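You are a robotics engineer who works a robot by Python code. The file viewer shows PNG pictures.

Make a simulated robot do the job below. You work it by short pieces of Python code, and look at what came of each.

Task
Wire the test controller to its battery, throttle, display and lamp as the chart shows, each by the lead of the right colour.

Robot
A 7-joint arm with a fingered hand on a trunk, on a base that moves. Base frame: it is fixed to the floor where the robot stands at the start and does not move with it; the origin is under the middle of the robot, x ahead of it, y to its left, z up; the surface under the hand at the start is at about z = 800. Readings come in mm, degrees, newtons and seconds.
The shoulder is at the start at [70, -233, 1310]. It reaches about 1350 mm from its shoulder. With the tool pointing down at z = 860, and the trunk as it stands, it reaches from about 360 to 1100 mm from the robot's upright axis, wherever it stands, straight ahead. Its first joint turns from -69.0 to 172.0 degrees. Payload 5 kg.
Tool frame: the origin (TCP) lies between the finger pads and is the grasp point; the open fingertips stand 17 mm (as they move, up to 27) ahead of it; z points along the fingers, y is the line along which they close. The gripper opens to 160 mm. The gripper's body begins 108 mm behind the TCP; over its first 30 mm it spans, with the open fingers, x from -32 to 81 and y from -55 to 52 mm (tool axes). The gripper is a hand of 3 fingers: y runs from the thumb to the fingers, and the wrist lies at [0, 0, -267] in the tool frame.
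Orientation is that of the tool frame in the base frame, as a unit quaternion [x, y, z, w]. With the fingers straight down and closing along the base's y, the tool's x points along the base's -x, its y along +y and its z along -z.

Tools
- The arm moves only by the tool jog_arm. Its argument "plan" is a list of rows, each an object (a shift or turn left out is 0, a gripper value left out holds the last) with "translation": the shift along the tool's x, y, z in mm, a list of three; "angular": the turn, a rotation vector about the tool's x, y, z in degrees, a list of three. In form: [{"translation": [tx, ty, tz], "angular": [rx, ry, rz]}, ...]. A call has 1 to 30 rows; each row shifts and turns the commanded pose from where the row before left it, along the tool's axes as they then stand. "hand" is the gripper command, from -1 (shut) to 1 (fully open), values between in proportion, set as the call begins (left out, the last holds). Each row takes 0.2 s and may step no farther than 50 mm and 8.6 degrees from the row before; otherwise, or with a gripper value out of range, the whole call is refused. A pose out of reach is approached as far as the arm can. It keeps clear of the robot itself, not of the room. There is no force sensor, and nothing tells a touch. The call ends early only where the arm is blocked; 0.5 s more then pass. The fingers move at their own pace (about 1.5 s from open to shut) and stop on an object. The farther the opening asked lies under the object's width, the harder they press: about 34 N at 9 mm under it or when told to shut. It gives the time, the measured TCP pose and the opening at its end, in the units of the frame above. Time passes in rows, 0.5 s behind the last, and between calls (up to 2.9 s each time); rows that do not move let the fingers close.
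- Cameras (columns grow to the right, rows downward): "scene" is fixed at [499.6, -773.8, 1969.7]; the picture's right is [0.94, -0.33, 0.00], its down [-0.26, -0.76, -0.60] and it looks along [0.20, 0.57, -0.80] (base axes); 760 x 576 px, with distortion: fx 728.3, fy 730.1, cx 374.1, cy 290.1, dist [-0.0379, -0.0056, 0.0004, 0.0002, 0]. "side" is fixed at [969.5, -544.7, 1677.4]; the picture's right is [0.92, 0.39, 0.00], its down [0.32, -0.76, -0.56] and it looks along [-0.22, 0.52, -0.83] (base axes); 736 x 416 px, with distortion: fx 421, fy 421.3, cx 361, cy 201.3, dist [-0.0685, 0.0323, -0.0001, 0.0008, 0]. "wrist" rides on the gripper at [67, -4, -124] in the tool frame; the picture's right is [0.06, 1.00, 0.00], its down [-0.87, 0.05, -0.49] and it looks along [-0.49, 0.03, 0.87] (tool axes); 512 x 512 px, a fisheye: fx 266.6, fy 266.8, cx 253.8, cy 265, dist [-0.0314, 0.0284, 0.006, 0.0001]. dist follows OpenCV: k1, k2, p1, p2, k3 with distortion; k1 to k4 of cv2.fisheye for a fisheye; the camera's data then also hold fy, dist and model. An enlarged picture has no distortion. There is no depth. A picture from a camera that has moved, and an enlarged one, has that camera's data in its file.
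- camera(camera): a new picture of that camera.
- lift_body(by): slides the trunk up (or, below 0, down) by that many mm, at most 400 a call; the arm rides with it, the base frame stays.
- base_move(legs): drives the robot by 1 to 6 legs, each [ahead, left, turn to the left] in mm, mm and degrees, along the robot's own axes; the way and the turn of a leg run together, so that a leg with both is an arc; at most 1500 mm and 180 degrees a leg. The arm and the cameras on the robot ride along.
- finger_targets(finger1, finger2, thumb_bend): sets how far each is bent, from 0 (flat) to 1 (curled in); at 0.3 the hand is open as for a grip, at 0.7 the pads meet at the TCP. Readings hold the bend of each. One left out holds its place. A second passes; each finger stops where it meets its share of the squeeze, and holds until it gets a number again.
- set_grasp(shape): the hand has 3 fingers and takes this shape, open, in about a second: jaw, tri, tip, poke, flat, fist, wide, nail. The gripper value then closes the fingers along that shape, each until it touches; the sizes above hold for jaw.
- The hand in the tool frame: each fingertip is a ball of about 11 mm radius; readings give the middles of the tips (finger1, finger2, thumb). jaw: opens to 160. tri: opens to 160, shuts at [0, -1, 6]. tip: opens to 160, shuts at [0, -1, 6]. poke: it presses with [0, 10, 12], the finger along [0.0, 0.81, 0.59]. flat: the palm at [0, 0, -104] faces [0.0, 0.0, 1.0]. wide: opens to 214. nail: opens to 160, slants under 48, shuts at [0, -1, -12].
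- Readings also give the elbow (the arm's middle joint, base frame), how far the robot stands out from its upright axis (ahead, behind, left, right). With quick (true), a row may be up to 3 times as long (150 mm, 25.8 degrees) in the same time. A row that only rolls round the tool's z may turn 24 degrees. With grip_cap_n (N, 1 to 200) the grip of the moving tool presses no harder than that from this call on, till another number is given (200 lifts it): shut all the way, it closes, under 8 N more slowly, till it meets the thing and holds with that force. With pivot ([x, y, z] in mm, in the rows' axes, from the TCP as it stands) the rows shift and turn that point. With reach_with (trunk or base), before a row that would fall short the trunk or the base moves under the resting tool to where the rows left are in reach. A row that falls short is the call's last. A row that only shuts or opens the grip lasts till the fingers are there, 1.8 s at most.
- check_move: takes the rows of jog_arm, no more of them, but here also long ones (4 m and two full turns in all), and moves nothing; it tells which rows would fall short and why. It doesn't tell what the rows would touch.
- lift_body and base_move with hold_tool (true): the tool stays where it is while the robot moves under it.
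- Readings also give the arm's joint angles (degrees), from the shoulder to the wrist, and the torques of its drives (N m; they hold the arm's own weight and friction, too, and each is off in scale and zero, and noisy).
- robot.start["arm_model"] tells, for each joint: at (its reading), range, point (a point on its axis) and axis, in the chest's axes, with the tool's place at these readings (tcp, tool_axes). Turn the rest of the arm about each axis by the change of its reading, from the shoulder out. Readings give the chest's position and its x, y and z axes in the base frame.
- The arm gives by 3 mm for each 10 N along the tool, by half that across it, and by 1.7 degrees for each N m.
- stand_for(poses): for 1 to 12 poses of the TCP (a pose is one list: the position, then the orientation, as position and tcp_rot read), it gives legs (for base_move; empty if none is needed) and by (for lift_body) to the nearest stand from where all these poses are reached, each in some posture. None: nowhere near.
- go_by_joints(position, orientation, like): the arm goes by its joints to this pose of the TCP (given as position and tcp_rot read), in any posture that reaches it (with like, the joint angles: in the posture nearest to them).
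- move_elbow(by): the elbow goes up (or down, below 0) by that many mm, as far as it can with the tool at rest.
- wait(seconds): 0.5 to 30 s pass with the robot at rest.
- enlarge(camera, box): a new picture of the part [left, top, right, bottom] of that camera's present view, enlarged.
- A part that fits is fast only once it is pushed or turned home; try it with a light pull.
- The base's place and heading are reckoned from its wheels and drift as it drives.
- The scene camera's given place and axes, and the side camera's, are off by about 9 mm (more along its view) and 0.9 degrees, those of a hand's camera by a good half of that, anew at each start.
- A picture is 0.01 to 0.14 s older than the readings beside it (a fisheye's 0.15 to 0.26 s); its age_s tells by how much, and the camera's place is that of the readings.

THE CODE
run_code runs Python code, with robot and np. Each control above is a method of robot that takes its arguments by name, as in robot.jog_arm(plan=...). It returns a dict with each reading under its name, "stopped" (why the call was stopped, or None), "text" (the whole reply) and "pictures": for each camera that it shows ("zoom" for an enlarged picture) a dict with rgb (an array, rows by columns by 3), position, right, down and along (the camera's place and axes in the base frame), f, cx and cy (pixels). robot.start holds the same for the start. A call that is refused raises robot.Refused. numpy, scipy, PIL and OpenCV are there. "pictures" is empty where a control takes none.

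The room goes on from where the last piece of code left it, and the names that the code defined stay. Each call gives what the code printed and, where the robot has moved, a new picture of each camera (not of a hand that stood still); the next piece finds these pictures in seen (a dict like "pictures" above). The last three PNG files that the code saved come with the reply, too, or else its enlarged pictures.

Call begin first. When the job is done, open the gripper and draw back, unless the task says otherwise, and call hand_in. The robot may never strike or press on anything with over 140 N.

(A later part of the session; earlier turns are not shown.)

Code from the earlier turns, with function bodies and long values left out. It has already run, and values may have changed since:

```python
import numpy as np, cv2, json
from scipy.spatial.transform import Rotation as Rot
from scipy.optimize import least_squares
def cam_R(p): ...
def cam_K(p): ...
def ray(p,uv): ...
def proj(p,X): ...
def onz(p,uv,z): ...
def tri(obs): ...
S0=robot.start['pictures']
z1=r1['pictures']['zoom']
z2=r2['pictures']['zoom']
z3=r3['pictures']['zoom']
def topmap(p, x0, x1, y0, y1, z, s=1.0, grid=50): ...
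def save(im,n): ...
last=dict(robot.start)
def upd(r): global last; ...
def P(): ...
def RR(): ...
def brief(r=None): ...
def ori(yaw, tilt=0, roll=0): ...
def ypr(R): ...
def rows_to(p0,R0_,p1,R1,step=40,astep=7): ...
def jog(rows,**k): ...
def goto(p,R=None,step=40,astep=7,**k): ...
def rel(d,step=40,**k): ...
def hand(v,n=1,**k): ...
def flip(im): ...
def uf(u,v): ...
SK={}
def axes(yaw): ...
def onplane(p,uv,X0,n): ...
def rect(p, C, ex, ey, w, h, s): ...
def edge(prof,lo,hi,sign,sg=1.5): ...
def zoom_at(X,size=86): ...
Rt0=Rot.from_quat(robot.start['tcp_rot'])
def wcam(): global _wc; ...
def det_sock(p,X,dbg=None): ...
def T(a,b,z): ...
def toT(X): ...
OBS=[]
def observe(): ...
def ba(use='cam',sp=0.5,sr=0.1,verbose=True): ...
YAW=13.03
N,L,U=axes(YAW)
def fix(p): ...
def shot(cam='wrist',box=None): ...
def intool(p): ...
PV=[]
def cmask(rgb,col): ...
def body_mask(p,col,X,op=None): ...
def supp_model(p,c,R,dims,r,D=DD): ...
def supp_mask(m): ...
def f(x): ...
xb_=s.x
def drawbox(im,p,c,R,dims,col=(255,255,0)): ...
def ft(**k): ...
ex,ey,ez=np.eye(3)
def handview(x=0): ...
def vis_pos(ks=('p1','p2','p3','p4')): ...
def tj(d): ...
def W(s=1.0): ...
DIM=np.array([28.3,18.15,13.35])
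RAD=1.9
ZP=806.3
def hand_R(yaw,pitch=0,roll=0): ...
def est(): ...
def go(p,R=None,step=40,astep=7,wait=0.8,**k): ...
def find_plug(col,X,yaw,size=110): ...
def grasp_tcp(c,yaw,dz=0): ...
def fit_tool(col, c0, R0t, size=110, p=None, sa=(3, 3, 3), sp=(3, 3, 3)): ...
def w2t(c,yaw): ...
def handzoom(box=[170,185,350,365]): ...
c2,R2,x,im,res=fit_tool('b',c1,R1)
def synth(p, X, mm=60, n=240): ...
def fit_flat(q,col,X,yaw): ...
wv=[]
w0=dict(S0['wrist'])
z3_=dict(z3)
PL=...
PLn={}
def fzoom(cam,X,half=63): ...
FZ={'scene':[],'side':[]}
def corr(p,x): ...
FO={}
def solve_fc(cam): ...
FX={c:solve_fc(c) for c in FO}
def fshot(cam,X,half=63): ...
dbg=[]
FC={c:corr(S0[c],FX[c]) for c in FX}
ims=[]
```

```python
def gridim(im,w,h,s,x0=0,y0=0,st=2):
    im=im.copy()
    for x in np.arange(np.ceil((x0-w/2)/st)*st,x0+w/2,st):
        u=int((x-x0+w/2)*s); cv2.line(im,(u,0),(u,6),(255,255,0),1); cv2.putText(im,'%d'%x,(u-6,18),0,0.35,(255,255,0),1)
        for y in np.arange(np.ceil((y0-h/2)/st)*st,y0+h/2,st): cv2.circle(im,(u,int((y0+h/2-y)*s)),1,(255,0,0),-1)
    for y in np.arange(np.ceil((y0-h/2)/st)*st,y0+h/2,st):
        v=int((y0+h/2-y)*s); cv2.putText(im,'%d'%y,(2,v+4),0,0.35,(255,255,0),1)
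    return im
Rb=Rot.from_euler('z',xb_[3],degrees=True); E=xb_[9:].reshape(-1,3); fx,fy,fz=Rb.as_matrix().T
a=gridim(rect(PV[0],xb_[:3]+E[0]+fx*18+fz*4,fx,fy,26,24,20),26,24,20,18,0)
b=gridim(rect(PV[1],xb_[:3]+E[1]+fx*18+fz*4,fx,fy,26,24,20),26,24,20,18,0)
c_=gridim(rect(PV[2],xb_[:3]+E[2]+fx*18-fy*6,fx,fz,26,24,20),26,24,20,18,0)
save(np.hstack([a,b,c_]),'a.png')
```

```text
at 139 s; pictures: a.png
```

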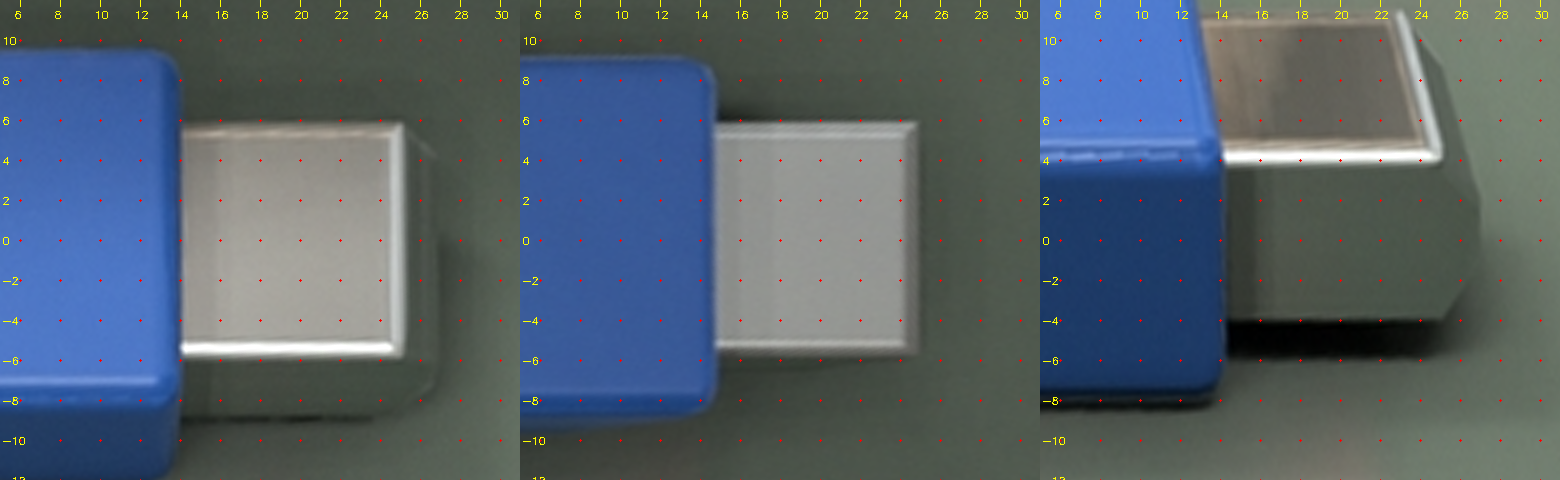

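```python
from scipy.ndimage import map_coordinates
EDG=[]
for ax in range(3):
    o=[i for i in range(3) if i!=ax]
    for s1 in(-1,1):
        for s2 in(-1,1): EDG.append((ax,o[0],s1,o[1],s2))
def sil_points(p,c,R):
    # points on the body's outline (plug frame) with outward normals
    cp=R.inv().apply(p['position']-c); h=DIM/2-RAD; out=[]
    for ax,a1,s1,a2,s2 in EDG:
        e=np.zeros(3); e[a1]=s1*h[a1]; e[a2]=s2*h[a2]; v=cp-e
        if (v[a1]*s1>RAD)==(v[a2]*s2>RAD): continue
        t=np.eye(3)[ax]; n=np.cross(t,v); n/=np.linalg.norm(n)
        if n[a1]*s1+n[a2]*s2<0: n=-n
        for u in np.arange(-h[ax]+0.3,h[ax],0.8):
            out.append((e+t*u+n*RAD,n,t))
    return out
def hidden_by_box(cp,X,lo,hi):
    d=X-cp; t0=(np.array(lo)-cp)/d; t1=(np.array(hi)-cp)/d
    return np.minimum(t0,t1).max()<np.maximum(t0,t1).min()
def measure(p,col,c,R,rng,tip=True,held=True,minx=-99):
    m=cv2.GaussianBlur(cv2.morphologyEx(cmask(p['rgb'],col),cv2.MORPH_CLOSE,np.ones((3,3),np.uint8)).astype(np.float32),(0,0),0.9)
    g=cv2.GaussianBlur(p['rgb'].astype(np.float32),(0,0),0.8); sc=p['f']/((c-p['position'])@p['along']); cp=R.inv().apply(p['position']-c); M=[]
    ts=np.arange(-rng*sc,rng*sc,0.25)
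    def frame(X,n,t):
        uv=proj(p,c+R.apply(X)); tt=proj(p,c+R.apply(X+t*0.1))-uv; tt/=np.linalg.norm(tt); nn=np.array([tt[1],-tt[0]])
        if nn@(proj(p,c+R.apply(X+n*0.1))-uv)<0: nn=-nn
        return uv,nn
    for X,n,t in sil_points(p,c,R):
        if X[0]<minx: continue
        if held and abs(X[1])>6 and -13<X[0]<1.5 and abs(t[0])>0.5: continue
        if hidden_by_box(cp,X,[-26,-5,-5],[-14.3,5,5]): continue
        if hidden_by_box(cp,X,[14.2,-6.3,-4.3],[27,6.3,4.3]) and X[2]<0: continue
        uv,nn=frame(X,n,t); pts=uv+ts[:,None]*nn; pr=map_coordinates(m,[pts[:,1],pts[:,0]],order=1,mode='nearest')
        ii=np.nonzero((pr[:-1]>0.5)&(pr[1:]<=0.5))[0]
        if not len(ii): continue
        i=ii[np.argmin(np.abs(ts[ii]))]; s=ts[i]+0.25*(pr[i]-0.5)/(pr[i]-pr[i+1]); q=uv+nn*s
        if held:
            o=q+nn*max(3,0.6*sc); px=g[int(np.clip(o[1],0,g.shape[0]-1)),int(np.clip(o[0],0,g.shape[1]-1))]
            if X[1]<-6 and abs(t[0])>0.5 and p.get('cam')=='wrist' and X[2]<0: continue
            if X[1]<-6 and X[0]>0 and px.max()<85 and px[1]<px[0]+3: continue
        M.append((X,q,nn,'b'))
    if tip:
        gl=g.mean(2); tl=[(np.array([x,s*5.8,4]),np.array([0,s,0.]),ex) for x in np.arange(16.5,24,0.8) for s in(-1,1)]+[(np.array([24.9,y,4]),ex,ey) for y in np.arange(-4.8,5,0.8)]
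        for X,n,t in tl:
            uv,nn=frame(X,n,t); pts=uv+ts[:,None]*nn; pr=map_coordinates(gl,[pts[:,1],pts[:,0]],order=1,mode='nearest')
            gr=-np.gradient(pr)*4; pk=[i for i in range(1,len(gr)-1) if gr[i]>=gr[i-1] and gr[i]>gr[i+1] and gr[i]>max(4,0.35*gr.max())]
            if not pk: continue
            i=max(pk,key=lambda i:gr[i]); near=[j for j in pk if 0<ts[j]-ts[i]<0.9*sc]
            if near: i=near[-1]
            M.append((X,uv+nn*ts[i],nn,'t'))
    return M,sc
def fit_edges(views,col,c,R,sa=(3,3,3),sp=(3,3,3),rngs=(2.5,1.5,0.9,0.6),held=True,off=0.5,minx=-99):
    c0,Rp=c.copy(),R; x=np.zeros(6+3*len(views))
    def pose(x): return c0+Rp.apply(x[:3]),Rp*Rot.from_rotvec(np.radians(x[3:6]))
    def shift(i,x):
        p=views[i]
        if i==0: return p
        q=dict(p); q['position']=p['position']+x[6+3*i:9+3*i]; return q
    for rng in rngs:
        c,R=pose(x); Ms=[measure(shift(i,x),col,c,R,rng,tip=(p.get('cam')=='wrist'),held=held,minx=minx) for i,p in enumerate(views)]
        A=[(np.array([m[0] for m in M]),np.array([m[1] for m in M]),np.array([m[2] for m in M]),sc) if len(M)>1 else None for M,sc in Ms]
        def f(x):
            c,R=pose(x); r=[]
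            for i,a in enumerate(A):
                if a is None: continue
                r.append(((proj(shift(i,x),c+R.apply(a[0]))-a[1])*a[2]).sum(1)/(0.15*a[3]+0.5))
            return np.r_[np.concatenate(r),x[:3]/np.array(sp),x[3:6]/np.array(sa),x[6:]/off]
        s=least_squares(f,x,loss='soft_l1',f_scale=0.7); x=s.x
    c,R=pose(x); ims=[]
    for i,(M,sc) in enumerate(Ms):
        p=shift(i,x); q=synth(p,c+R.apply([6,0,0]),64,512); im=q['rgb']
        for X,uv,nn,k in M:
            a=proj(q,p['position']+ray(p,uv)*100); cv2.circle(im,tuple(np.round(a).astype(int)),2,(255,0,255),-1)
        drawplug(im,q,c,R); ims.append(im)
    return c,R,x,np.hstack(ims),np.abs(s.fun[:-len(x)]).mean()
def poly(im,q,X,col,closed=True): cv2.polylines(im,[np.round(proj(q,X)*16).astype(np.int32)],closed,col,1,cv2.LINE_AA,4)
def drawplug(im,q,c,R):
    for X,n,t in sil_points(q,c,R): poly(im,q,c+R.apply([X-t*0.4,X+t*0.4]),(255,255,255))
    poly(im,q,c+R.apply([[14,5.8,4],[24.9,5.8,4],[24.9,-5.8,4],[14,-5.8,4]]),(0,255,255),False)
    poly(im,q,c+R.apply([[27,4.3,2.3],[27,-4.3,2.3],[27,-4.3,-2.3],[27,4.3,-2.3]]),(255,128,0))
def pypr(R): e=R.as_euler('ZYX',degrees=True); e[1]*=-1; return e
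# check on a lying plug first
for i,p in enumerate(PV):
    c_,R_,x,im,res=fit_edges([p],'b',xb_[:3],Rb,held=False); print('lying',c_,pypr(R_),res)
t,Rh=est(); cw=t+Rh.apply(c2); Rw=Rh*R2
vw=zoom_at(cw+Rw.apply([6,0,0]),100); vs=fshot('side',cw); vc=fshot('scene',cw)
c_,R_,x,im,res=fit_edges([vw],'b',cw,Rw); print('wrist only',c_,pypr(R_),res,'tip',c_+R_.apply([26,0,0]))
c_,R_,x,im,res=fit_edges([vw,vs,vc],'b',c_,R_); print('all',c_,pypr(R_),x,res,'tip',c_+R_.apply([26,0,0]))
print('in tool',Rh.inv().apply(c_-t)); save(im,'a.png')
```

```text
lying [ 870.57 -275.06  806.91] [-77.8   -0.3   -0.24] 0.25375181547282055
lying [ 870.98 -277.28  804.41] [-78.01   0.9   -0.65] 0.23484832627645305
lying [ 870.14 -275.32  806.05] [-79.12   0.5    0.15] 0.447747367986207
wrist only [ 874.6  -275.55  845.76] [-81.33   3.97  -1.69] 0.29075078151865996 tip [ 878.51 -301.19  847.56]
all [ 874.19 -275.2   846.43] [-80.53   3.44  -0.83] [-0.36 -0.37  0.69  0.91  0.51  0.81 -0.   -0.   -0.    0.47  0.16  0.04  0.09 -0.62 -0.07] 0.36910943777253974 tip [ 878.46 -300.79  847.99]
in tool [-14.45   2.    14.81]
at 139 s; pictures: a.png
```

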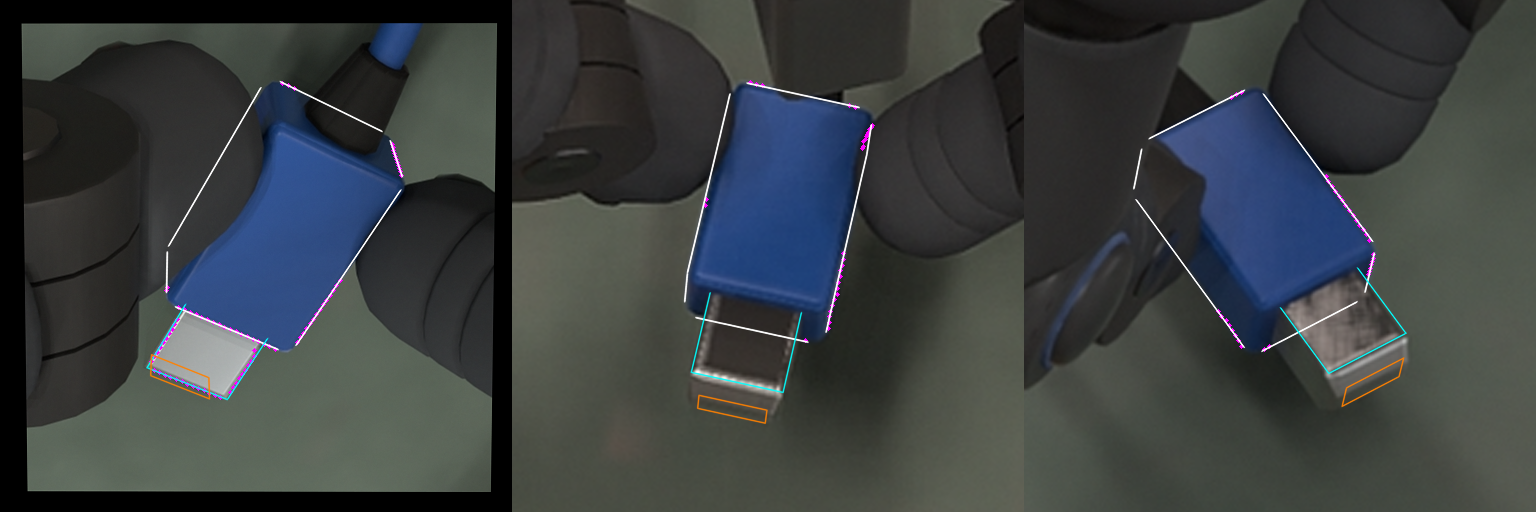

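```python
H={'c':Rh.inv().apply(c_-t),'R':Rh.inv()*R_}
def plugR(yaw,pitch=0,roll=0): return Rot.from_euler('ZYX',[yaw,-pitch,roll],degrees=True)
def tcp_for(tip,Rp):
    R=Rp*H['R'].inv(); c=tip-Rp.apply([26,0,0]); return c-R.apply(H['c']),R
def path(wps,step=25,astep=6,wait=0.8):
    p0,Ra=est(); rows=[]
    for p,R in wps: rows+=rows_to(p0,Ra,p,R,step,astep); p0,Ra=np.array(p),R
    r=jog(rows); W(wait); return r
path([tcp_for(T(-170,-215,865),plugR(YAW-60,3)),tcp_for(T(-215,-120,865),plugR(YAW-15,3)),tcp_for(T(-170,-69,858),plugR(YAW,3)),tcp_for(SK['p4']-45*N,plugR(YAW,2.5))],step=18)
brief(); print(last['joint angles'])
def held(col,cams=('side',),upd_=True,minx=-99,**k):
    t,Rh=est(); cw=t+Rh.apply(H['c']); Rw=Rh*H['R']
    vw=zoom_at(cw+Rw.apply([6,0,0]),100)
    c_,R_,x,im,res=fit_edges([vw],col,cw,Rw,sp=(1.5,1.5,1.0),minx=minx,**k)
    print('wrist: tipT',toT(c_+R_.apply([26,0,0])),'ypr',pypr(R_)-[YAW,0,0],'change',x[:6],'res %.2f'%res)
    if cams:
        c_,R_,x,im,res=fit_edges([vw]+[fshot(c,cw) for c in cams],col,c_,R_,sp=(1.5,1.5,1.5),rngs=(1.5,0.9,0.6),**k)
        print('multi: tipT',toT(c_+R_.apply([26,0,0])),'ypr',pypr(R_)-[YAW,0,0],'offs',x[9:],'res %.2f'%res)
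    if upd_: H.update(c=Rh.inv().apply(c_-t),R=Rh.inv()*R_); print('in tool',H['c'])
    return c_,R_,im
c_,R_,im=held('b',('side','scene'),False); save(im,'a.png')
```

```text
t 145.7 pos [853.8, -104.4, 862.8] ypr [37.95  0.56  1.99] w 39.4 bend [0.56, 0.64, 0.7] tips [[14.8, 38.8, 7.0], [-15.6, 20.8, 8.7], [-0.1, -13.6, 6.6]] stop None
[102.2, 21.4, -122.4, 86.0, -61.4, 14.3, 26.9]
wrist: tipT [-41.99 -68.67 851.78] ypr [-1.43  7.65  1.28] change [ 0.35  0.24 -0.    1.   -4.66 -1.17] res 0.34
multi: tipT [-41.89 -68.62 851.71] ypr [-1.5   7.95  1.45] offs [-0.05 -0.01  0.   -0.68  0.39  0.2 ] res 0.44
at 146 s; pictures: scene, wrist, side, a.png
```

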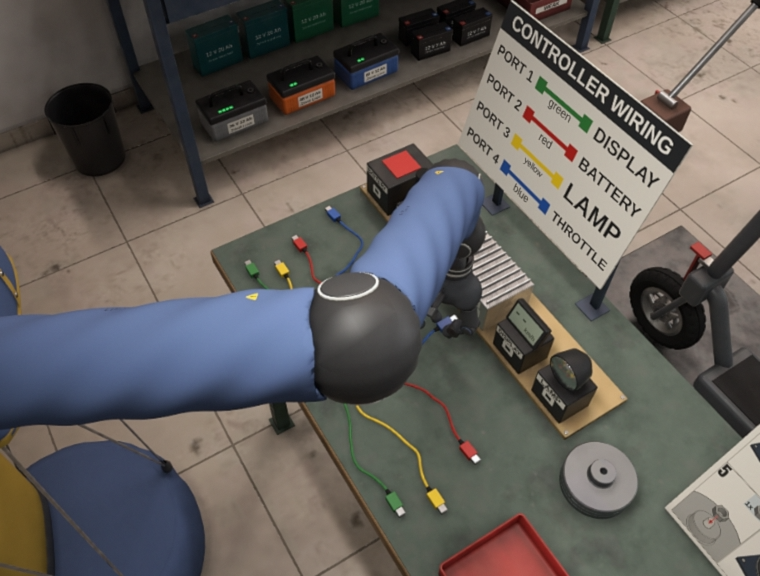

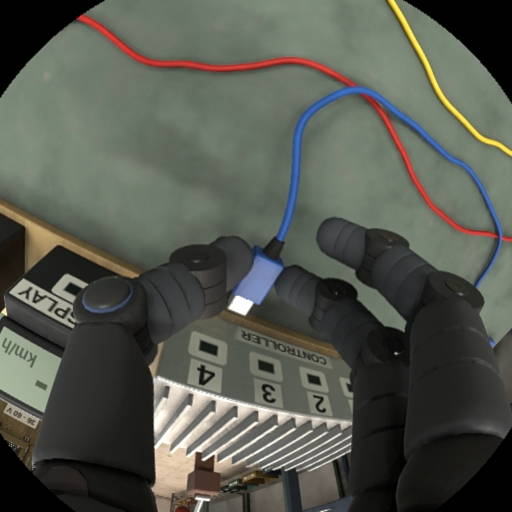

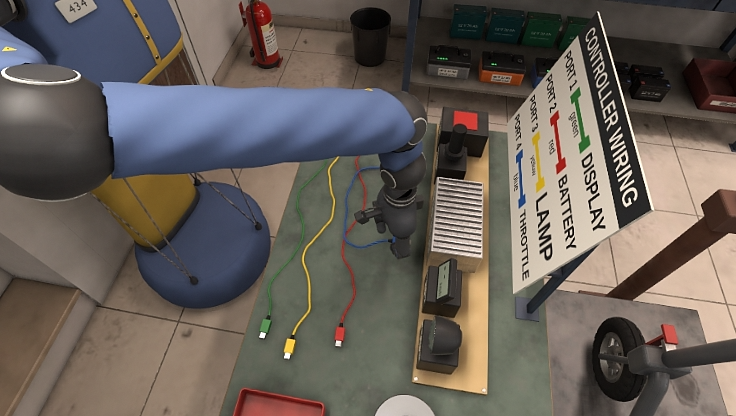

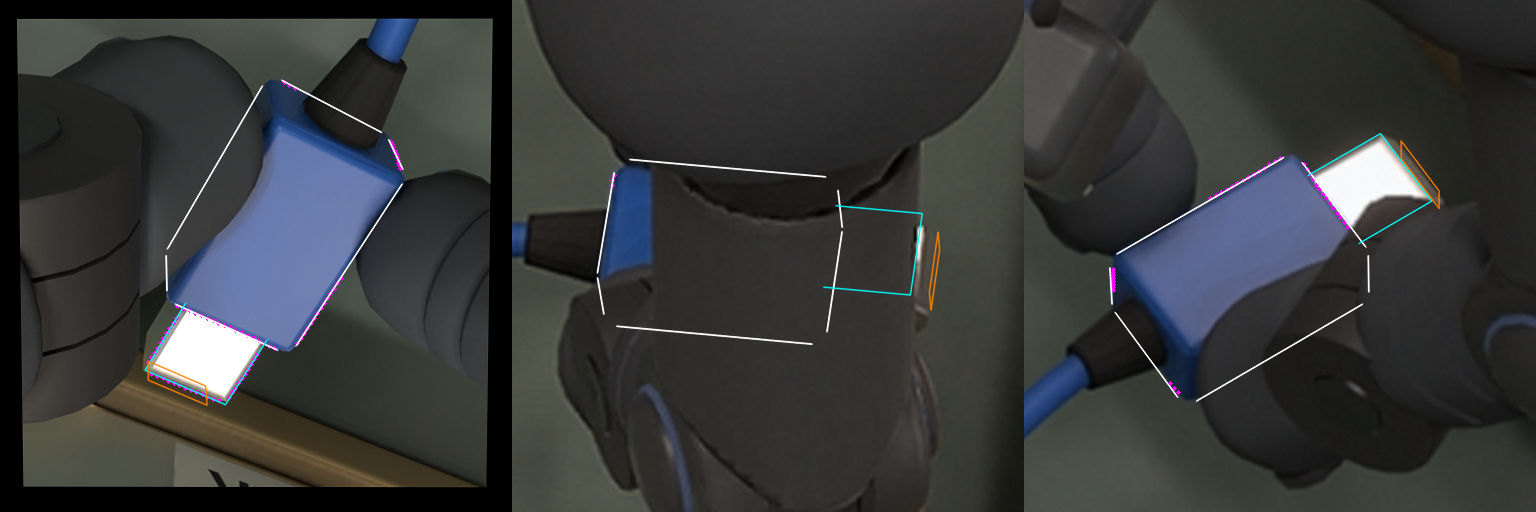

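```python
box=[200,215,310,325]
A0=shot('wrist',box)['rgb']
c_,R_,im=held('b',None,True)
W(4)
c_,R_,im=held('b',None,True); brief()
A1=shot('wrist',box)['rgb']
save(np.hstack([A0,A1,np.clip(128+2*(A1.astype(int)-A0),0,255).astype(np.uint8)]),'a.png')
```

```text
wrist: tipT [-41.97 -68.66 851.74] ypr [-1.42  7.56  1.35] change [ 0.36  0.24  0.    1.06 -4.57 -1.15] res 0.34
in tool [-14.88   2.07  14.79]
wrist: tipT [-41.94 -68.61 851.63] ypr [-1.47  7.88  1.32] change [ 0.1   0.05 -0.26 -0.04 -0.38 -0.1 ] res 0.33
in tool [-15.01   2.05  15.04]
t 149.7 pos [853.7, -104.4, 862.8] ypr [38.06  0.46  2.03] w 39.4 bend [0.56, 0.64, 0.7] tips [[14.8, 38.8, 7.0], [-15.6, 20.8, 8.7], [-0.1, -13.6, 6.6]] stop None
at 150 s; pictures: scene, wrist, side, a.png
```

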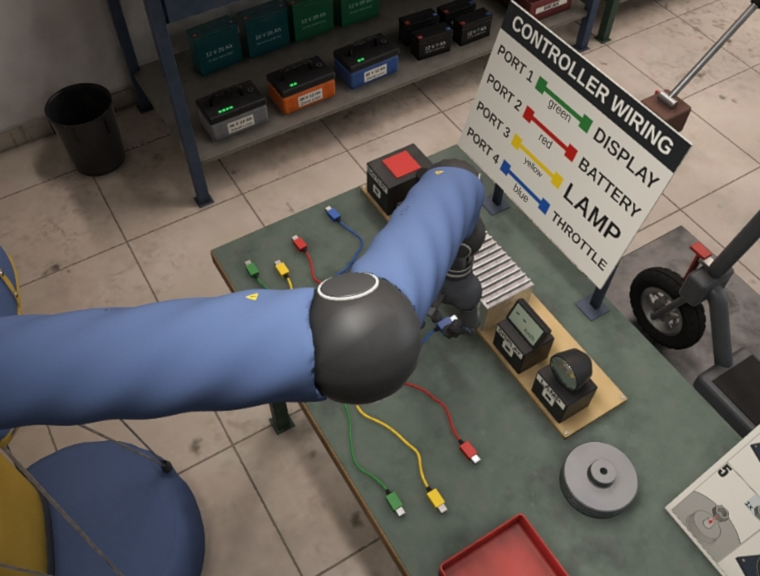

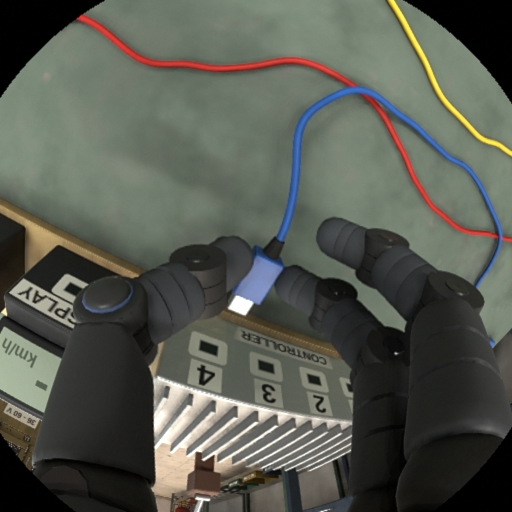

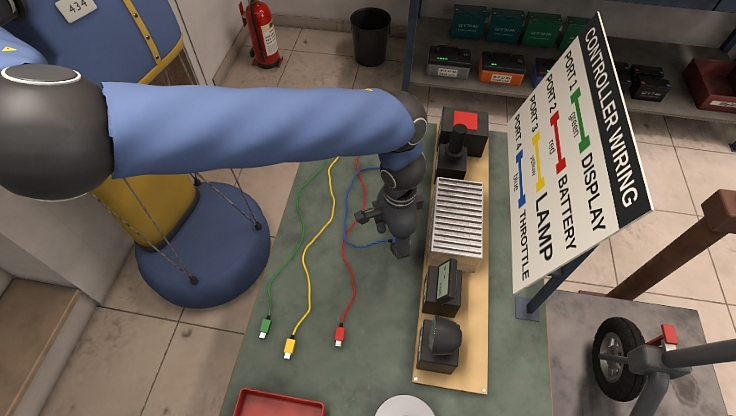

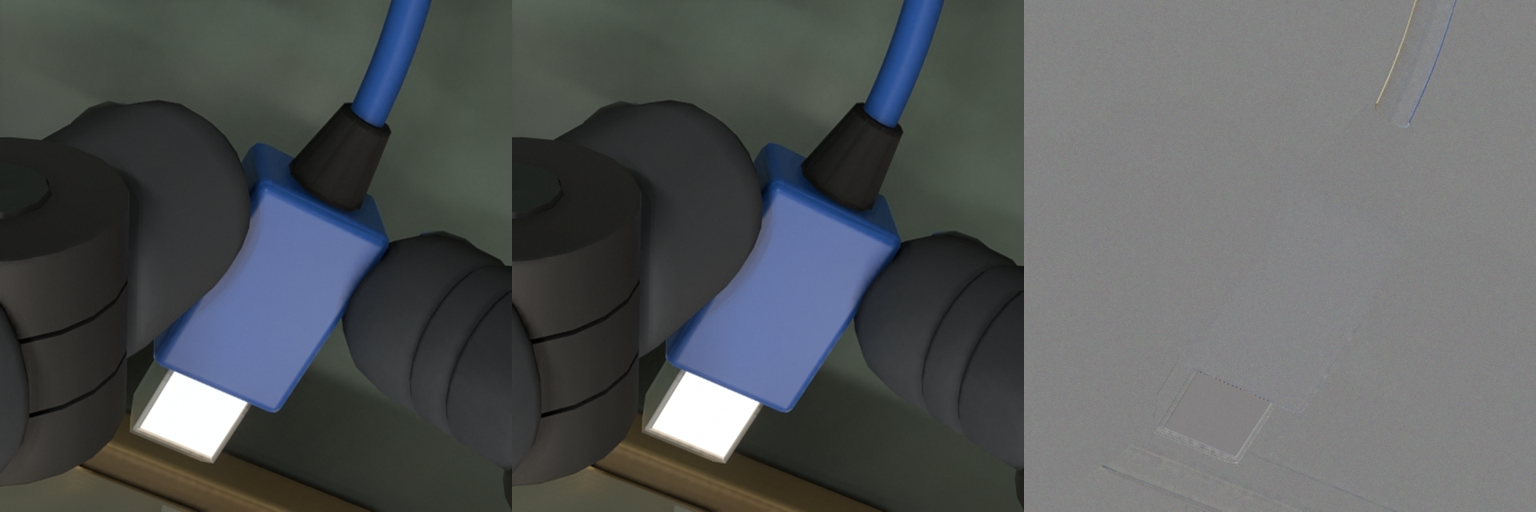

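```python
def locate(ks,show=None):
    # offset e: true hand place = estimated + e
    A=np.eye(3)/0.7**2; b=np.zeros(3)
    for k in ks:
        z=zoom_at(SK[k]); uv,Xh,info=det_sock(z,SK[k],show)
        ok=info['sc']>0.6 and abs(info['hole'][0]-13.1)<0.6 and abs(info['hole'][1]-9.05)<0.6
        print('  ',k,'ok' if ok else 'BAD','sc %.2f'%info['sc'],'hole',info['hole'],'bez',info['bez'],'hc',info['hc'],'bc',info['bc'])
        if not ok: continue
        d=ray(z,uv); M=(np.eye(3)-np.outer(d,d))/(0.1 if k==ks[0] else 0.15)**2; A+=M; b+=M@(SK[k]-z['position'])
    return np.linalg.solve(A,b)
def state(col,ks,cams=None,upd_=True):
    dbg=[]; c_,R_,im=held(col,cams,upd_); e=locate(ks,dbg); tip=c_+R_.apply([26,0,0])+e-SK[ks[0]]
    rel_=np.array([tip@N,tip@L,tip@U]); print('e',e,'TIP rel socket (a,b,z)',rel_)
    return rel_,R_,e,np.hstack([im,cv2.resize(dbg[0],(605,512))])
def aim(k,a,e,pitch,b=0,z=0,step=10):
    p,R=tcp_for(SK[k]+a*N+b*L+z*U,plugR(YAW,pitch)); go(p-e,R,step=step)
aim('p4',-14,np.zeros(3),4.0); brief()
r_,R_,e,im=state('b',['p4','p3','p2']); save(im,'a.png')
```

```text
t 151.6 pos [881.8, -98.2, 862.8] ypr [39.12 -3.73  2.18] w 39.4 bend [0.56, 0.64, 0.7] tips [[14.8, 38.8, 7.0], [-15.6, 20.8, 8.7], [-0.1, -13.6, 6.6]] stop None
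wrist: tipT [-14.24 -69.37 848.15] ypr [-2.29  2.91 -5.23] change [ 0.51  0.56 -0.85 -4.94  1.13 -2.02] res 0.49
in tool [-15.82   2.27  15.81]
   p4 ok sc 0.91 hole [13.13  9.12] bez [30.6  22.18] hc [-0.24  0.99] bc [1.01 0.88]
   p3 ok sc 0.93 hole [13.07  9.09] bez [28.11 22.17] hc [-0.46  0.71] bc [-0.39  0.62]
   p2 ok sc 0.92 hole [12.99  9.04] bez [27.98 22.12] hc [-0.45  0.56] bc [-0.35  0.47]
e [0.45 0.08 0.22] TIP rel socket (a,b,z) [-13.88  -0.42  -1.59]
at 152 s; pictures: scene, wrist, side, a.png
```

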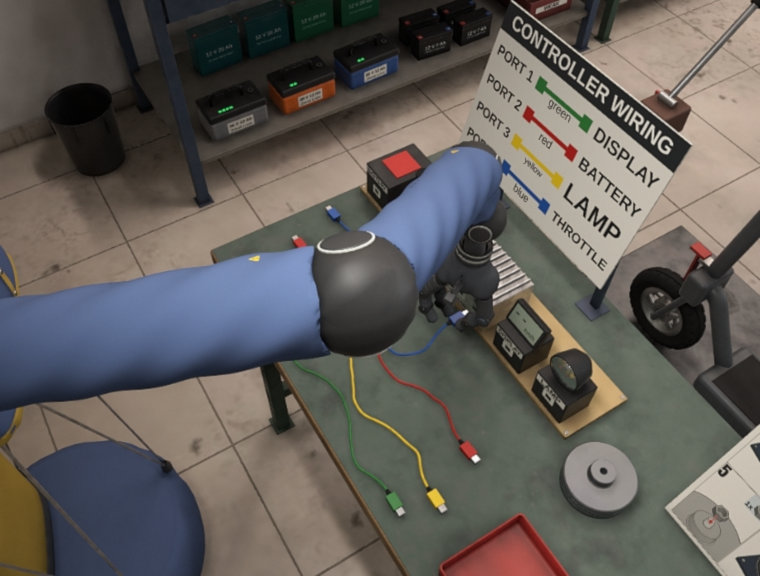

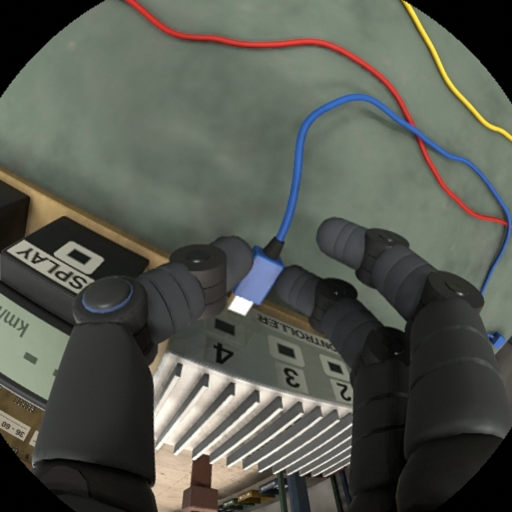

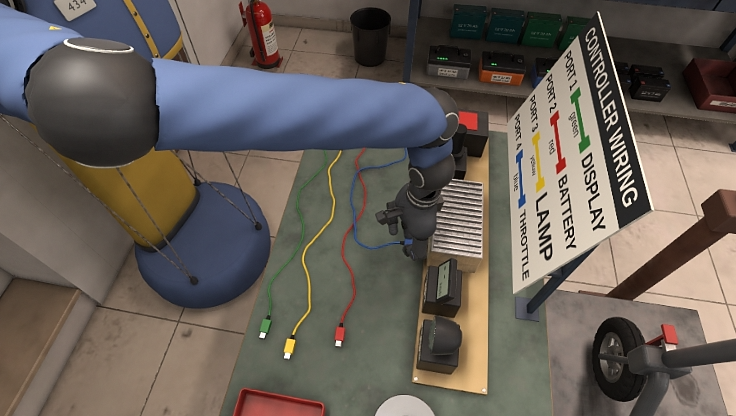

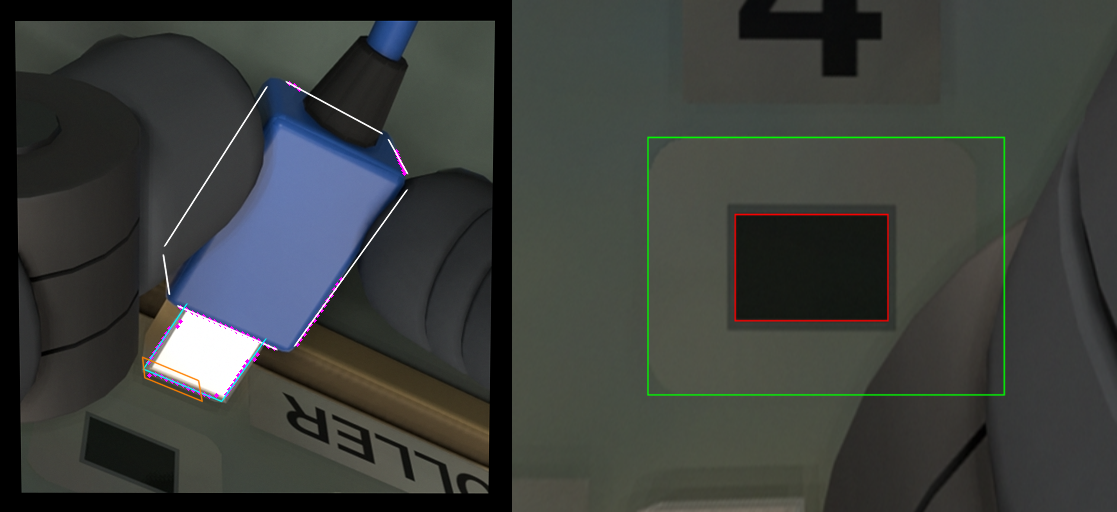

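```python
def measure(p,col,c,R,rng,tip=True,held=True,minx=-99):
    m=cv2.GaussianBlur(cv2.morphologyEx(cmask(p['rgb'],col),cv2.MORPH_CLOSE,np.ones((3,3),np.uint8)).astype(np.float32),(0,0),0.9)
    g=cv2.GaussianBlur(p['rgb'].astype(np.float32),(0,0),0.8); sc=p['f']/((c-p['position'])@p['along']); cp=R.inv().apply(p['position']-c); M=[]
    ts=np.arange(-rng*sc,rng*sc,0.25); wr=p.get('cam')=='wrist'
    def frame(X,n,t):
        uv=proj(p,c+R.apply(X)); tt=proj(p,c+R.apply(X+t*0.1))-uv; tt/=np.linalg.norm(tt); nn=np.array([tt[1],-tt[0]])
        if nn@(proj(p,c+R.apply(X+n*0.1))-uv)<0: nn=-nn
        return uv,nn
    for X,n,t in sil_points(p,c,R):
        if X[0]<minx: continue
        if held and abs(X[1])>6 and -13<X[0]<3 and abs(t[0])>0.5: continue
        if hidden_by_box(cp,X,[-26,-4.6,-4.6],[-14.3,4.6,4.6]): continue
        if hidden_by_box(cp,X,[14.2,-6.3,-4.3],[27,6.3,4.3]) and X[2]<0: continue
        if held and wr and X[1]<-6 and X[0]>-12 and (X[2]<2): continue
        uv,nn=frame(X,n,t); pts=uv+ts[:,None]*nn; pr=map_coordinates(m,[pts[:,1],pts[:,0]],order=1,mode='nearest')
        ii=np.nonzero((pr[:-1]>0.5)&(pr[1:]<=0.5))[0]
        if not len(ii): continue
        i=ii[np.argmin(np.abs(ts[ii]))]; s=ts[i]+0.25*(pr[i]-0.5)/(pr[i]-pr[i+1]); q=uv+nn*s
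        M.append((X,q,nn,'b'))
    if tip:
        gl=g.mean(2); ts=np.arange(-max(rng,1.2)*sc,max(rng,1.2)*sc,0.25)
        for grp in [[(np.array([x,s*5.6,4]),np.array([0,s,0.]),ex) for x in np.arange(17,24,0.7)] for s in(-1,1)]+[[(np.array([24.6,y,4]),ex,ey) for y in np.arange(-4.5,4.6,0.75)]]:
            for X,n,t in grp:
                uv,nn=frame(X,n,t); pts=uv+ts[:,None]*nn; pr=map_coordinates(gl,[pts[:,1],pts[:,0]],order=1,mode='nearest')
                gr=-np.gradient(pr)*4; i=int(np.argmax(gr))
                if gr[i]<5 or i in(0,len(gr)-1): continue
                M.append((X,uv+nn*ts[i],nn,'t'))
    return M,sc
def fit_edges(views,col,c,R,sa=(1.5,3,3),sp=(3,3,3),rngs=(2.5,1.5,0.9,0.6),held=True,off=0.4,minx=-99,tip=True):
    c0,Rp=c.copy(),R; x=np.zeros(6+3*len(views))
    def pose(x): return c0+Rp.apply(x[:3]),Rp*Rot.from_rotvec(np.radians(x[3:6]))
    def shift(i,x):
        p=views[i]
        if i==0: return p
        q=dict(p); q['position']=p['position']+x[6+3*i:9+3*i]; return q
    for rng in rngs:
        c,R=pose(x); Ms=[measure(shift(i,x),col,c,R,rng,tip=tip and (p.get('cam')=='wrist'),held=held,minx=minx) for i,p in enumerate(views)]
        A=[(np.array([m[0] for m in M]),np.array([m[1] for m in M]),np.array([m[2] for m in M]),sc,np.array([m[3]=='t' for m in M])) if len(M)>1 else None for M,sc in Ms]
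        def f(x):
            c,R=pose(x); r=[]
            for i,a in enumerate(A):
                if a is None: continue
                o=np.where(a[4],x[6],x[7]*0.3 if i==0 else 0)*a[3]
                r.append((((proj(shift(i,x),c+R.apply(a[0]))-a[1])*a[2]).sum(1)+o)/(0.2*a[3]+0.5))
            return np.r_[np.concatenate(r),x[:3]/np.array(sp),x[3:6]/np.array(sa),x[6:]/off]
        s=least_squares(f,x,loss='soft_l1',f_scale=1.0); x=s.x
    c,R=pose(x); ims=[]
    for i,(M,sc) in enumerate(Ms):
        p=shift(i,x); q=synth(p,c+R.apply([6,0,0]),64,512); im=q['rgb']
        for X,uv,nn,k in M:
            a=proj(q,p['position']+ray(p,uv)*100); cv2.circle(im,tuple(np.round(a).astype(int)),2,(255,0,255),-1)
        drawplug(im,q,c,R); ims.append(im)
    return c,R,x,np.hstack(ims),np.abs(s.fun[:-len(x)]).mean()
for i,p in enumerate(PV[:2]):
    c_,R_,x,im,res=fit_edges([p],'b',xb_[:3],Rb,held=False); print('lying',c_,pypr(R_),x[6:8],res)
t,Rh=est(); H.update(c=np.array([-14.7,2.05,14.8]),R=Rh.inv()*plugR(YAW-0.3,2.5,0))
c_,R_,im=held('b',('side','scene'),False); save(im,'a.png')
```

```text
lying [ 869.86 -275.18  808.73] [-78.55   1.04  -1.43] [ 0.18 -0.55] 0.2328676678004633
lying [ 870.73 -276.75  805.47] [-77.68  -1.14  -0.12] [ 0.06 -0.03] 0.19131716608521993
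wrist: tipT [-14.83 -68.99 849.22] ypr [-0.48  2.3  -0.93] change [ 0.22  0.26  0.26 -0.94  0.2  -0.18] res 0.20
multi: tipT [-14.81 -68.93 849.14] ypr [-0.21  2.35 -1.12] offs [ 0.14  0.04  0.01 -0.66  0.59  0.17] res 0.33
at 152 s; pictures: a.png
```

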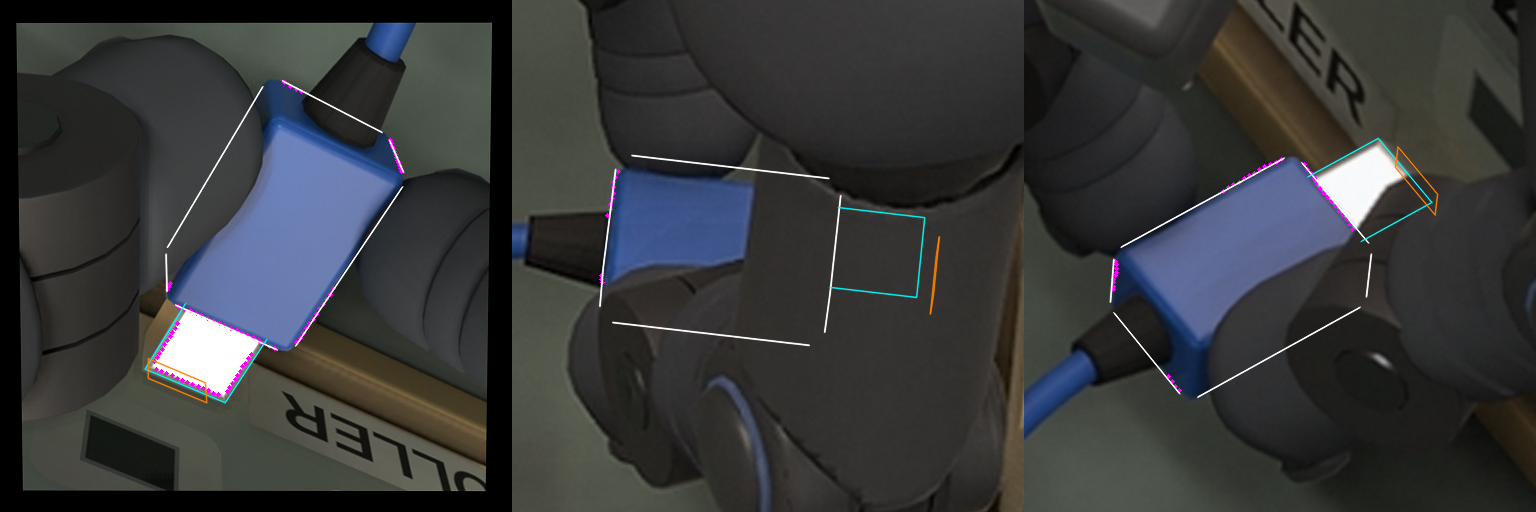

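```python
c_,R_,im=held('b',('side','scene'),True)
def slow(d,step=2.0,wait=0.8):
    n=int(max(1,np.ceil(np.linalg.norm(d)/step))); t=est()[1].inv().apply(np.array(d)/n)
    r=jog([{'translation':[float(v) for v in t],'angular':[0,0,0]}]*n); W(wait); return r
def peek(col,k,ref=None,tip=False):
    t,Rh=est(); cw=t+Rh.apply(H['c']); Rw=Rh*H['R']; vw=zoom_at(cw+Rw.apply([9,0,0]),110)
    c_,R_,x,im,res=fit_edges([vw],col,cw,Rw,sp=(2,1.5,0.7),tip=tip)
    e=locate(ref) if ref else 0
    d=c_+R_.apply([26,0,0])+e-SK[k]; print('tip rel',np.array([d@N,d@L,d@U]),'ypr',pypr(R_)-[YAW,0,0],'slip',x[:6],'res %.2f'%res,'tcpT',toT(t),'bend',last['bend'],'tq',last['joint torques'])
    return vw['rgb']
ims=[]
slow(11.5*N+0.6*U,3); ims.append(peek('b','p4',['p3','p2'],True))
slow(4*N); ims.append(peek('b','p4',['p3','p2']))
slow(4*N); ims.append(peek('b','p4',['p3','p2']))
save(np.hstack(ims),'a.png')
```

```text
wrist: tipT [-14.85 -68.99 849.24] ypr [-0.44  2.28 -0.9 ] change [ 0.2   0.24  0.29 -0.9   0.22 -0.14] res 0.20
multi: tipT [-14.84 -68.94 849.2 ] ypr [-0.18  2.42 -1.15] offs [ 0.08  0.02  0.   -0.65  0.59  0.17] res 0.33
in tool [-14.94   2.12  14.59]
   p3 ok sc 0.93 hole [13.05  9.07] bez [28.03 22.12] hc [-0.42  0.19] bc [-0.34  0.07]
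   p2 BAD sc 0.30 hole [15.71 11.93] bez [27.17 24.46] hc [-1.02  0.62] bc [0.15 1.11]
tip rel [-2.98 -0.16  3.35] ypr [-0.77  6.25 -2.02] slip [-0.41 -0.42  0.88 -0.88 -3.78 -0.71] res 0.39 tcpT [-39.81 -76.69 865.1 ] bend [0.56, 0.64, 0.7] tq [67.62, -3.72, 10.22, -7.3, 0.2, 0.15, -0.16]
   p3 ok sc 0.93 hole [13.07  9.09] bez [28.06 22.15] hc [-0.64  1.24] bc [-0.55  1.12]
   p2 BAD sc 0.28 hole [15.75 11.8 ] bez [25.6  24.46] hc [-13.15  -5.41] bc [-12.13  -5.24]
tip rel [ 1.16  0.75 -0.51] ypr [-0.59  0.5  -1.32] slip [-0.16 -0.02 -0.06 -0.15  1.95 -0.34] res 0.17 tcpT [-36.52 -76.44 864.39] bend [0.56, 0.64, 0.7] tq [69.25, -5.16, 11.6, -6.55, 0.47, 0.27, 0.1]
   p3 ok sc 0.89 hole [13.08  9.08] bez [28.09 22.15] hc [-0.59  0.52] bc [-0.5   0.39]
   p2 BAD sc 0.32 hole [16.48  9.99] bez [31.94 23.97] hc [-10.9   -9.67] bc [-9.67 -9.9 ]
tip rel [ 1.88 -0.08  0.31] ypr [-0.62  1.71 -1.31] slip [-3.24 -0.1  -0.16 -0.12  0.73 -0.5 ] res 0.12 tcpT [-32.43 -76.98 865.21] bend [0.56, 0.64, 0.7] tq [69.73, -4.51, 11.27, -7.2, 0.63, 0.17, -0.11]
at 157 s; pictures: scene, wrist, side, a.png
```

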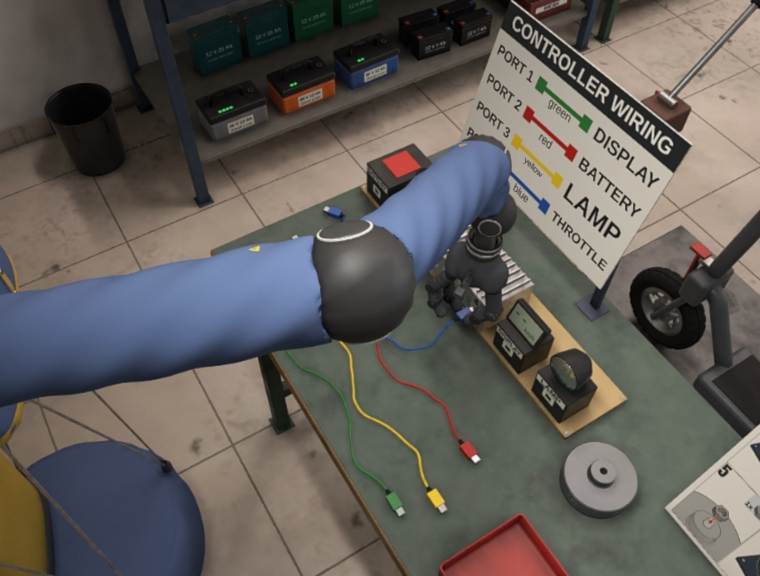

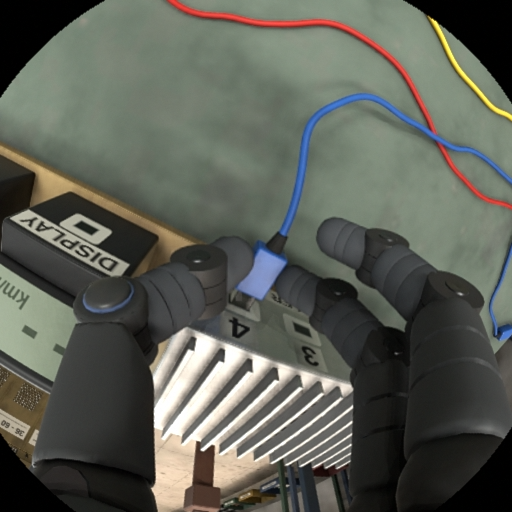

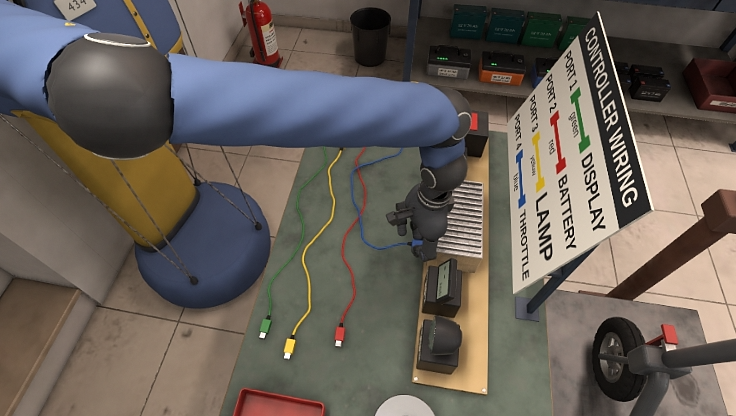

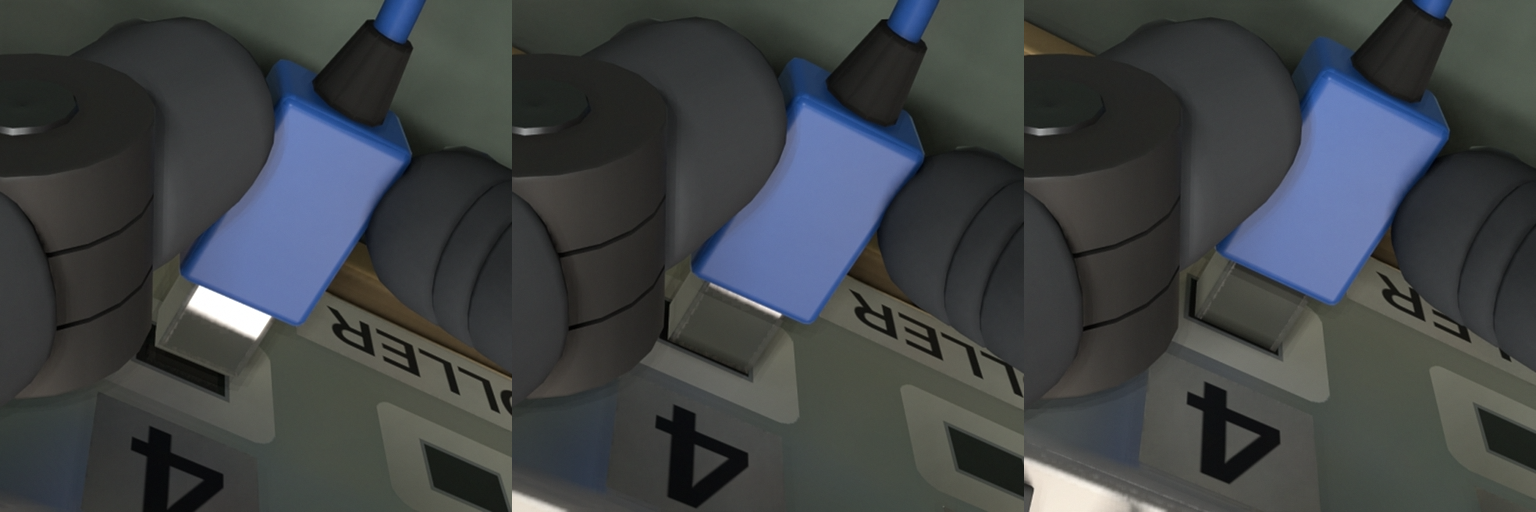

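```python
def mouth(k,e=0,s=20):
    z=zoom_at(SK[k]-3*N,86); im=rect(z,SK[k]-e,-L,U,36,28,s)
    return gridim(np.clip((im/255.)**0.6*255,0,255).astype(np.uint8),36,28,s)
e=locate(['p3']); save(mouth('p4',e),'a.png')
p=fshot('scene',SK['p4']); p2=fshot('side',SK['p4']); save(np.hstack([synth(p,SK['p4']-15*N,90,600)['rgb'],synth(p2,SK['p4']-15*N,90,600)['rgb']]),'b.png'); print(last['text'])
```

```text
p3 ok sc 0.89 hole [13.08  9.09] bez [28.09 22.14] hc [-0.59  0.52] bc [-0.5   0.39]
clock: 156.8
position: [901.1, -93.5, 865.1]
tcp_rot: [-0.334, 0.942, 0.007, -0.037]
gripper_width: 39.3
shape: fingers
bend: [0.56, 0.64, 0.7]
fingertips: [[14.8, 38.8, 7.0], [-15.6, 20.8, 8.7], [0.3, -13.5, 6.6]]
joint angles: [100.9, 14.3, -124.6, 72.8, -65.0, 22.2, 19.8]
joint torques: [69.73, -4.51, 11.27, -7.2, 0.63, 0.17, -0.11]
elbow: [617.9, -340.8, 1405.0]
trunk travel left (down, up): [-706.0, 234.0]
robot x, y, heading: [1.0, 2.6, -0.1]
stands out: [981.0, 280.0, 280.0, 447.0]
chest position: [5.8, -3.1, 1316.5]
chest axes: [[1.0, 0.0, -0.0056], [0.0, 1.0, 0.0026], [0.0056, -0.0026, 1.0]]
at 157 s; pictures: a.png, b.png
```

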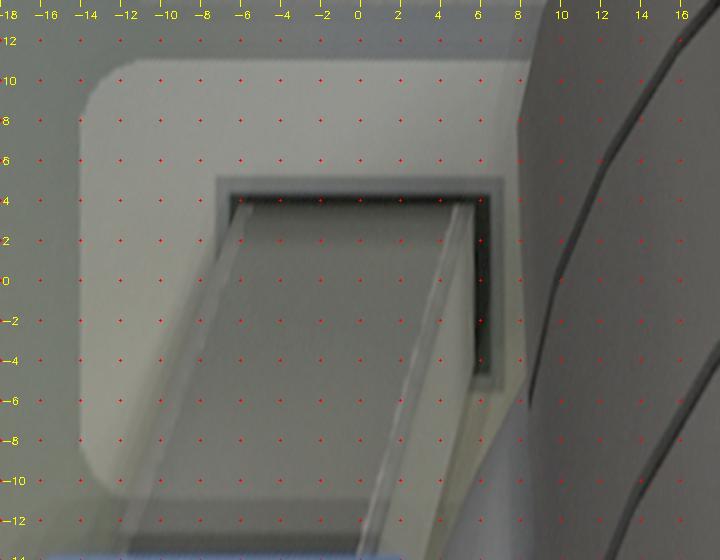

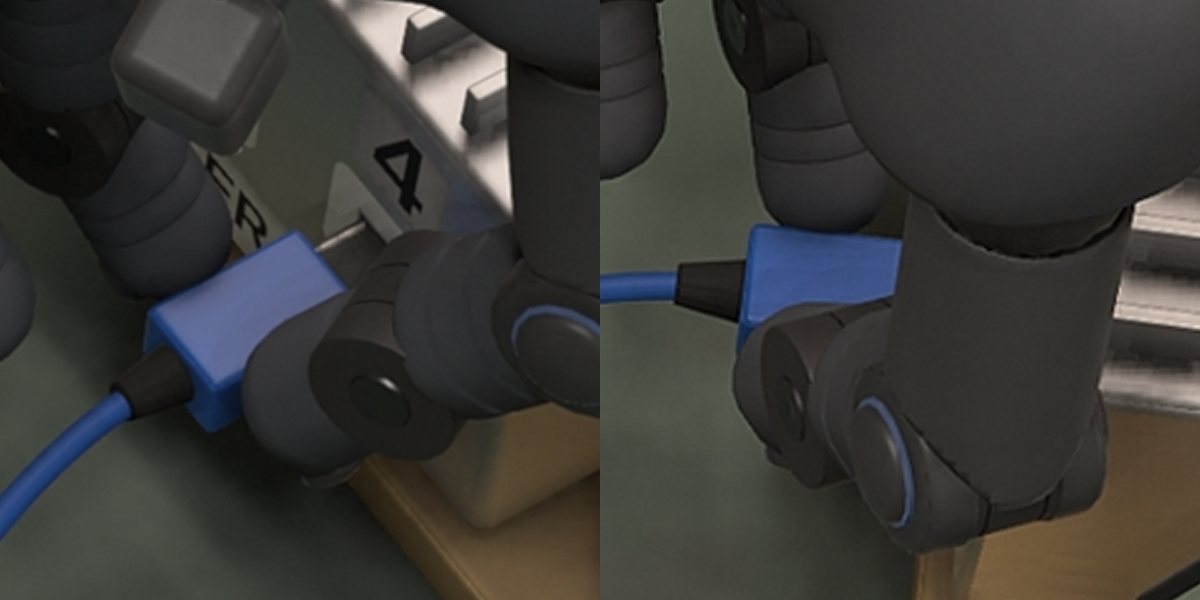

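```python
ims=[peek('b','p4',['p3'])]
ft(finger2=0.72); W(0.8); brief(); ims.append(peek('b','p4',['p3']))
ft(finger2=0.74,thumb_bend=0.74); W(0.8); brief(); ims.append(peek('b','p4',['p3']))
save(np.hstack(ims),'a.png')
```

```text
p3 ok sc 0.89 hole [13.08  9.08] bez [28.09 22.14] hc [-0.59  0.52] bc [-0.5   0.39]
tip rel [ 1.89 -0.07  0.33] ypr [-0.61  1.76 -1.29] slip [-3.23 -0.1  -0.16 -0.1   0.68 -0.48] res 0.13 tcpT [-32.43 -76.98 865.21] bend [0.56, 0.64, 0.7] tq [69.73, -4.51, 11.27, -7.2, 0.63, 0.17, -0.11]
t 159.0 pos [901.4, -92.7, 864.2] ypr [39.22 -3.72  2.18] w 39.6 bend [0.56, 0.66, 0.7] tips [[14.8, 38.8, 7.0], [-14.4, 17.9, 8.1], [0.3, -12.5, 5.2]] stop None
   p3 ok sc 0.74 hole [13.1   9.09] bez [28.15 22.18] hc [-0.98  1.19] bc [-0.89  1.07]
tip rel [ 3.47  1.04 -0.05] ypr [ 2.06  1.85 17.19] slip [-2.46 -0.58 -0.33 18.47  0.88  2.02] res 0.33 tcpT [-31.92 -76.56 864.77] bend [0.56, 0.66, 0.7] tq [67.96, -4.15, 11.19, -8.41, 0.79, 0.21, -0.01]
t 160.9 pos [901.6, -92.6, 864.2] ypr [39.22 -3.72  2.18] w 25.9 bend [0.56, 0.72, 0.76] tips [[14.8, 38.8, 7.0], [-15.3, 5.7, 4.6], [0.3, 1.8, -2.8]] stop None
Traceback (most recent call last):
  File "code33", line 4, in <module>
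    ft(finger2=0.74,thumb_bend=0.74); W(0.8); brief(); ims.append(peek('b','p4',['p3']))
                                                                  ~~~~^^^^^^^^^^^^^^^^^
  File "code31", line 8, in peek
    c_,R_,x,im,res=fit_edges([vw],col,cw,Rw,sp=(2,1.5,0.7),tip=tip)
                   ~~~~~~~~~^^^^^^^^^^^^^^^^^^^^^^^^^^^^^^^^^^^^^^^
  File "code30", line 47, in fit_edges
    s=least_squares(f,x,loss='soft_l1',f_scale=1.0); x=s.x
  File "code30", line 46, in f
    return np.r_[np.concatenate(r),x[:3]/np.array(sp),x[3:6]/np.array(sa),x[6:]/off]
                 ~~~~~~~~~~~~~~^^^
ValueError: need at least one array to concatenate
at 161 s; pictures: scene, wrist, side, 448_zoom.png, 449_zoom.png, 453_zoom.png
```

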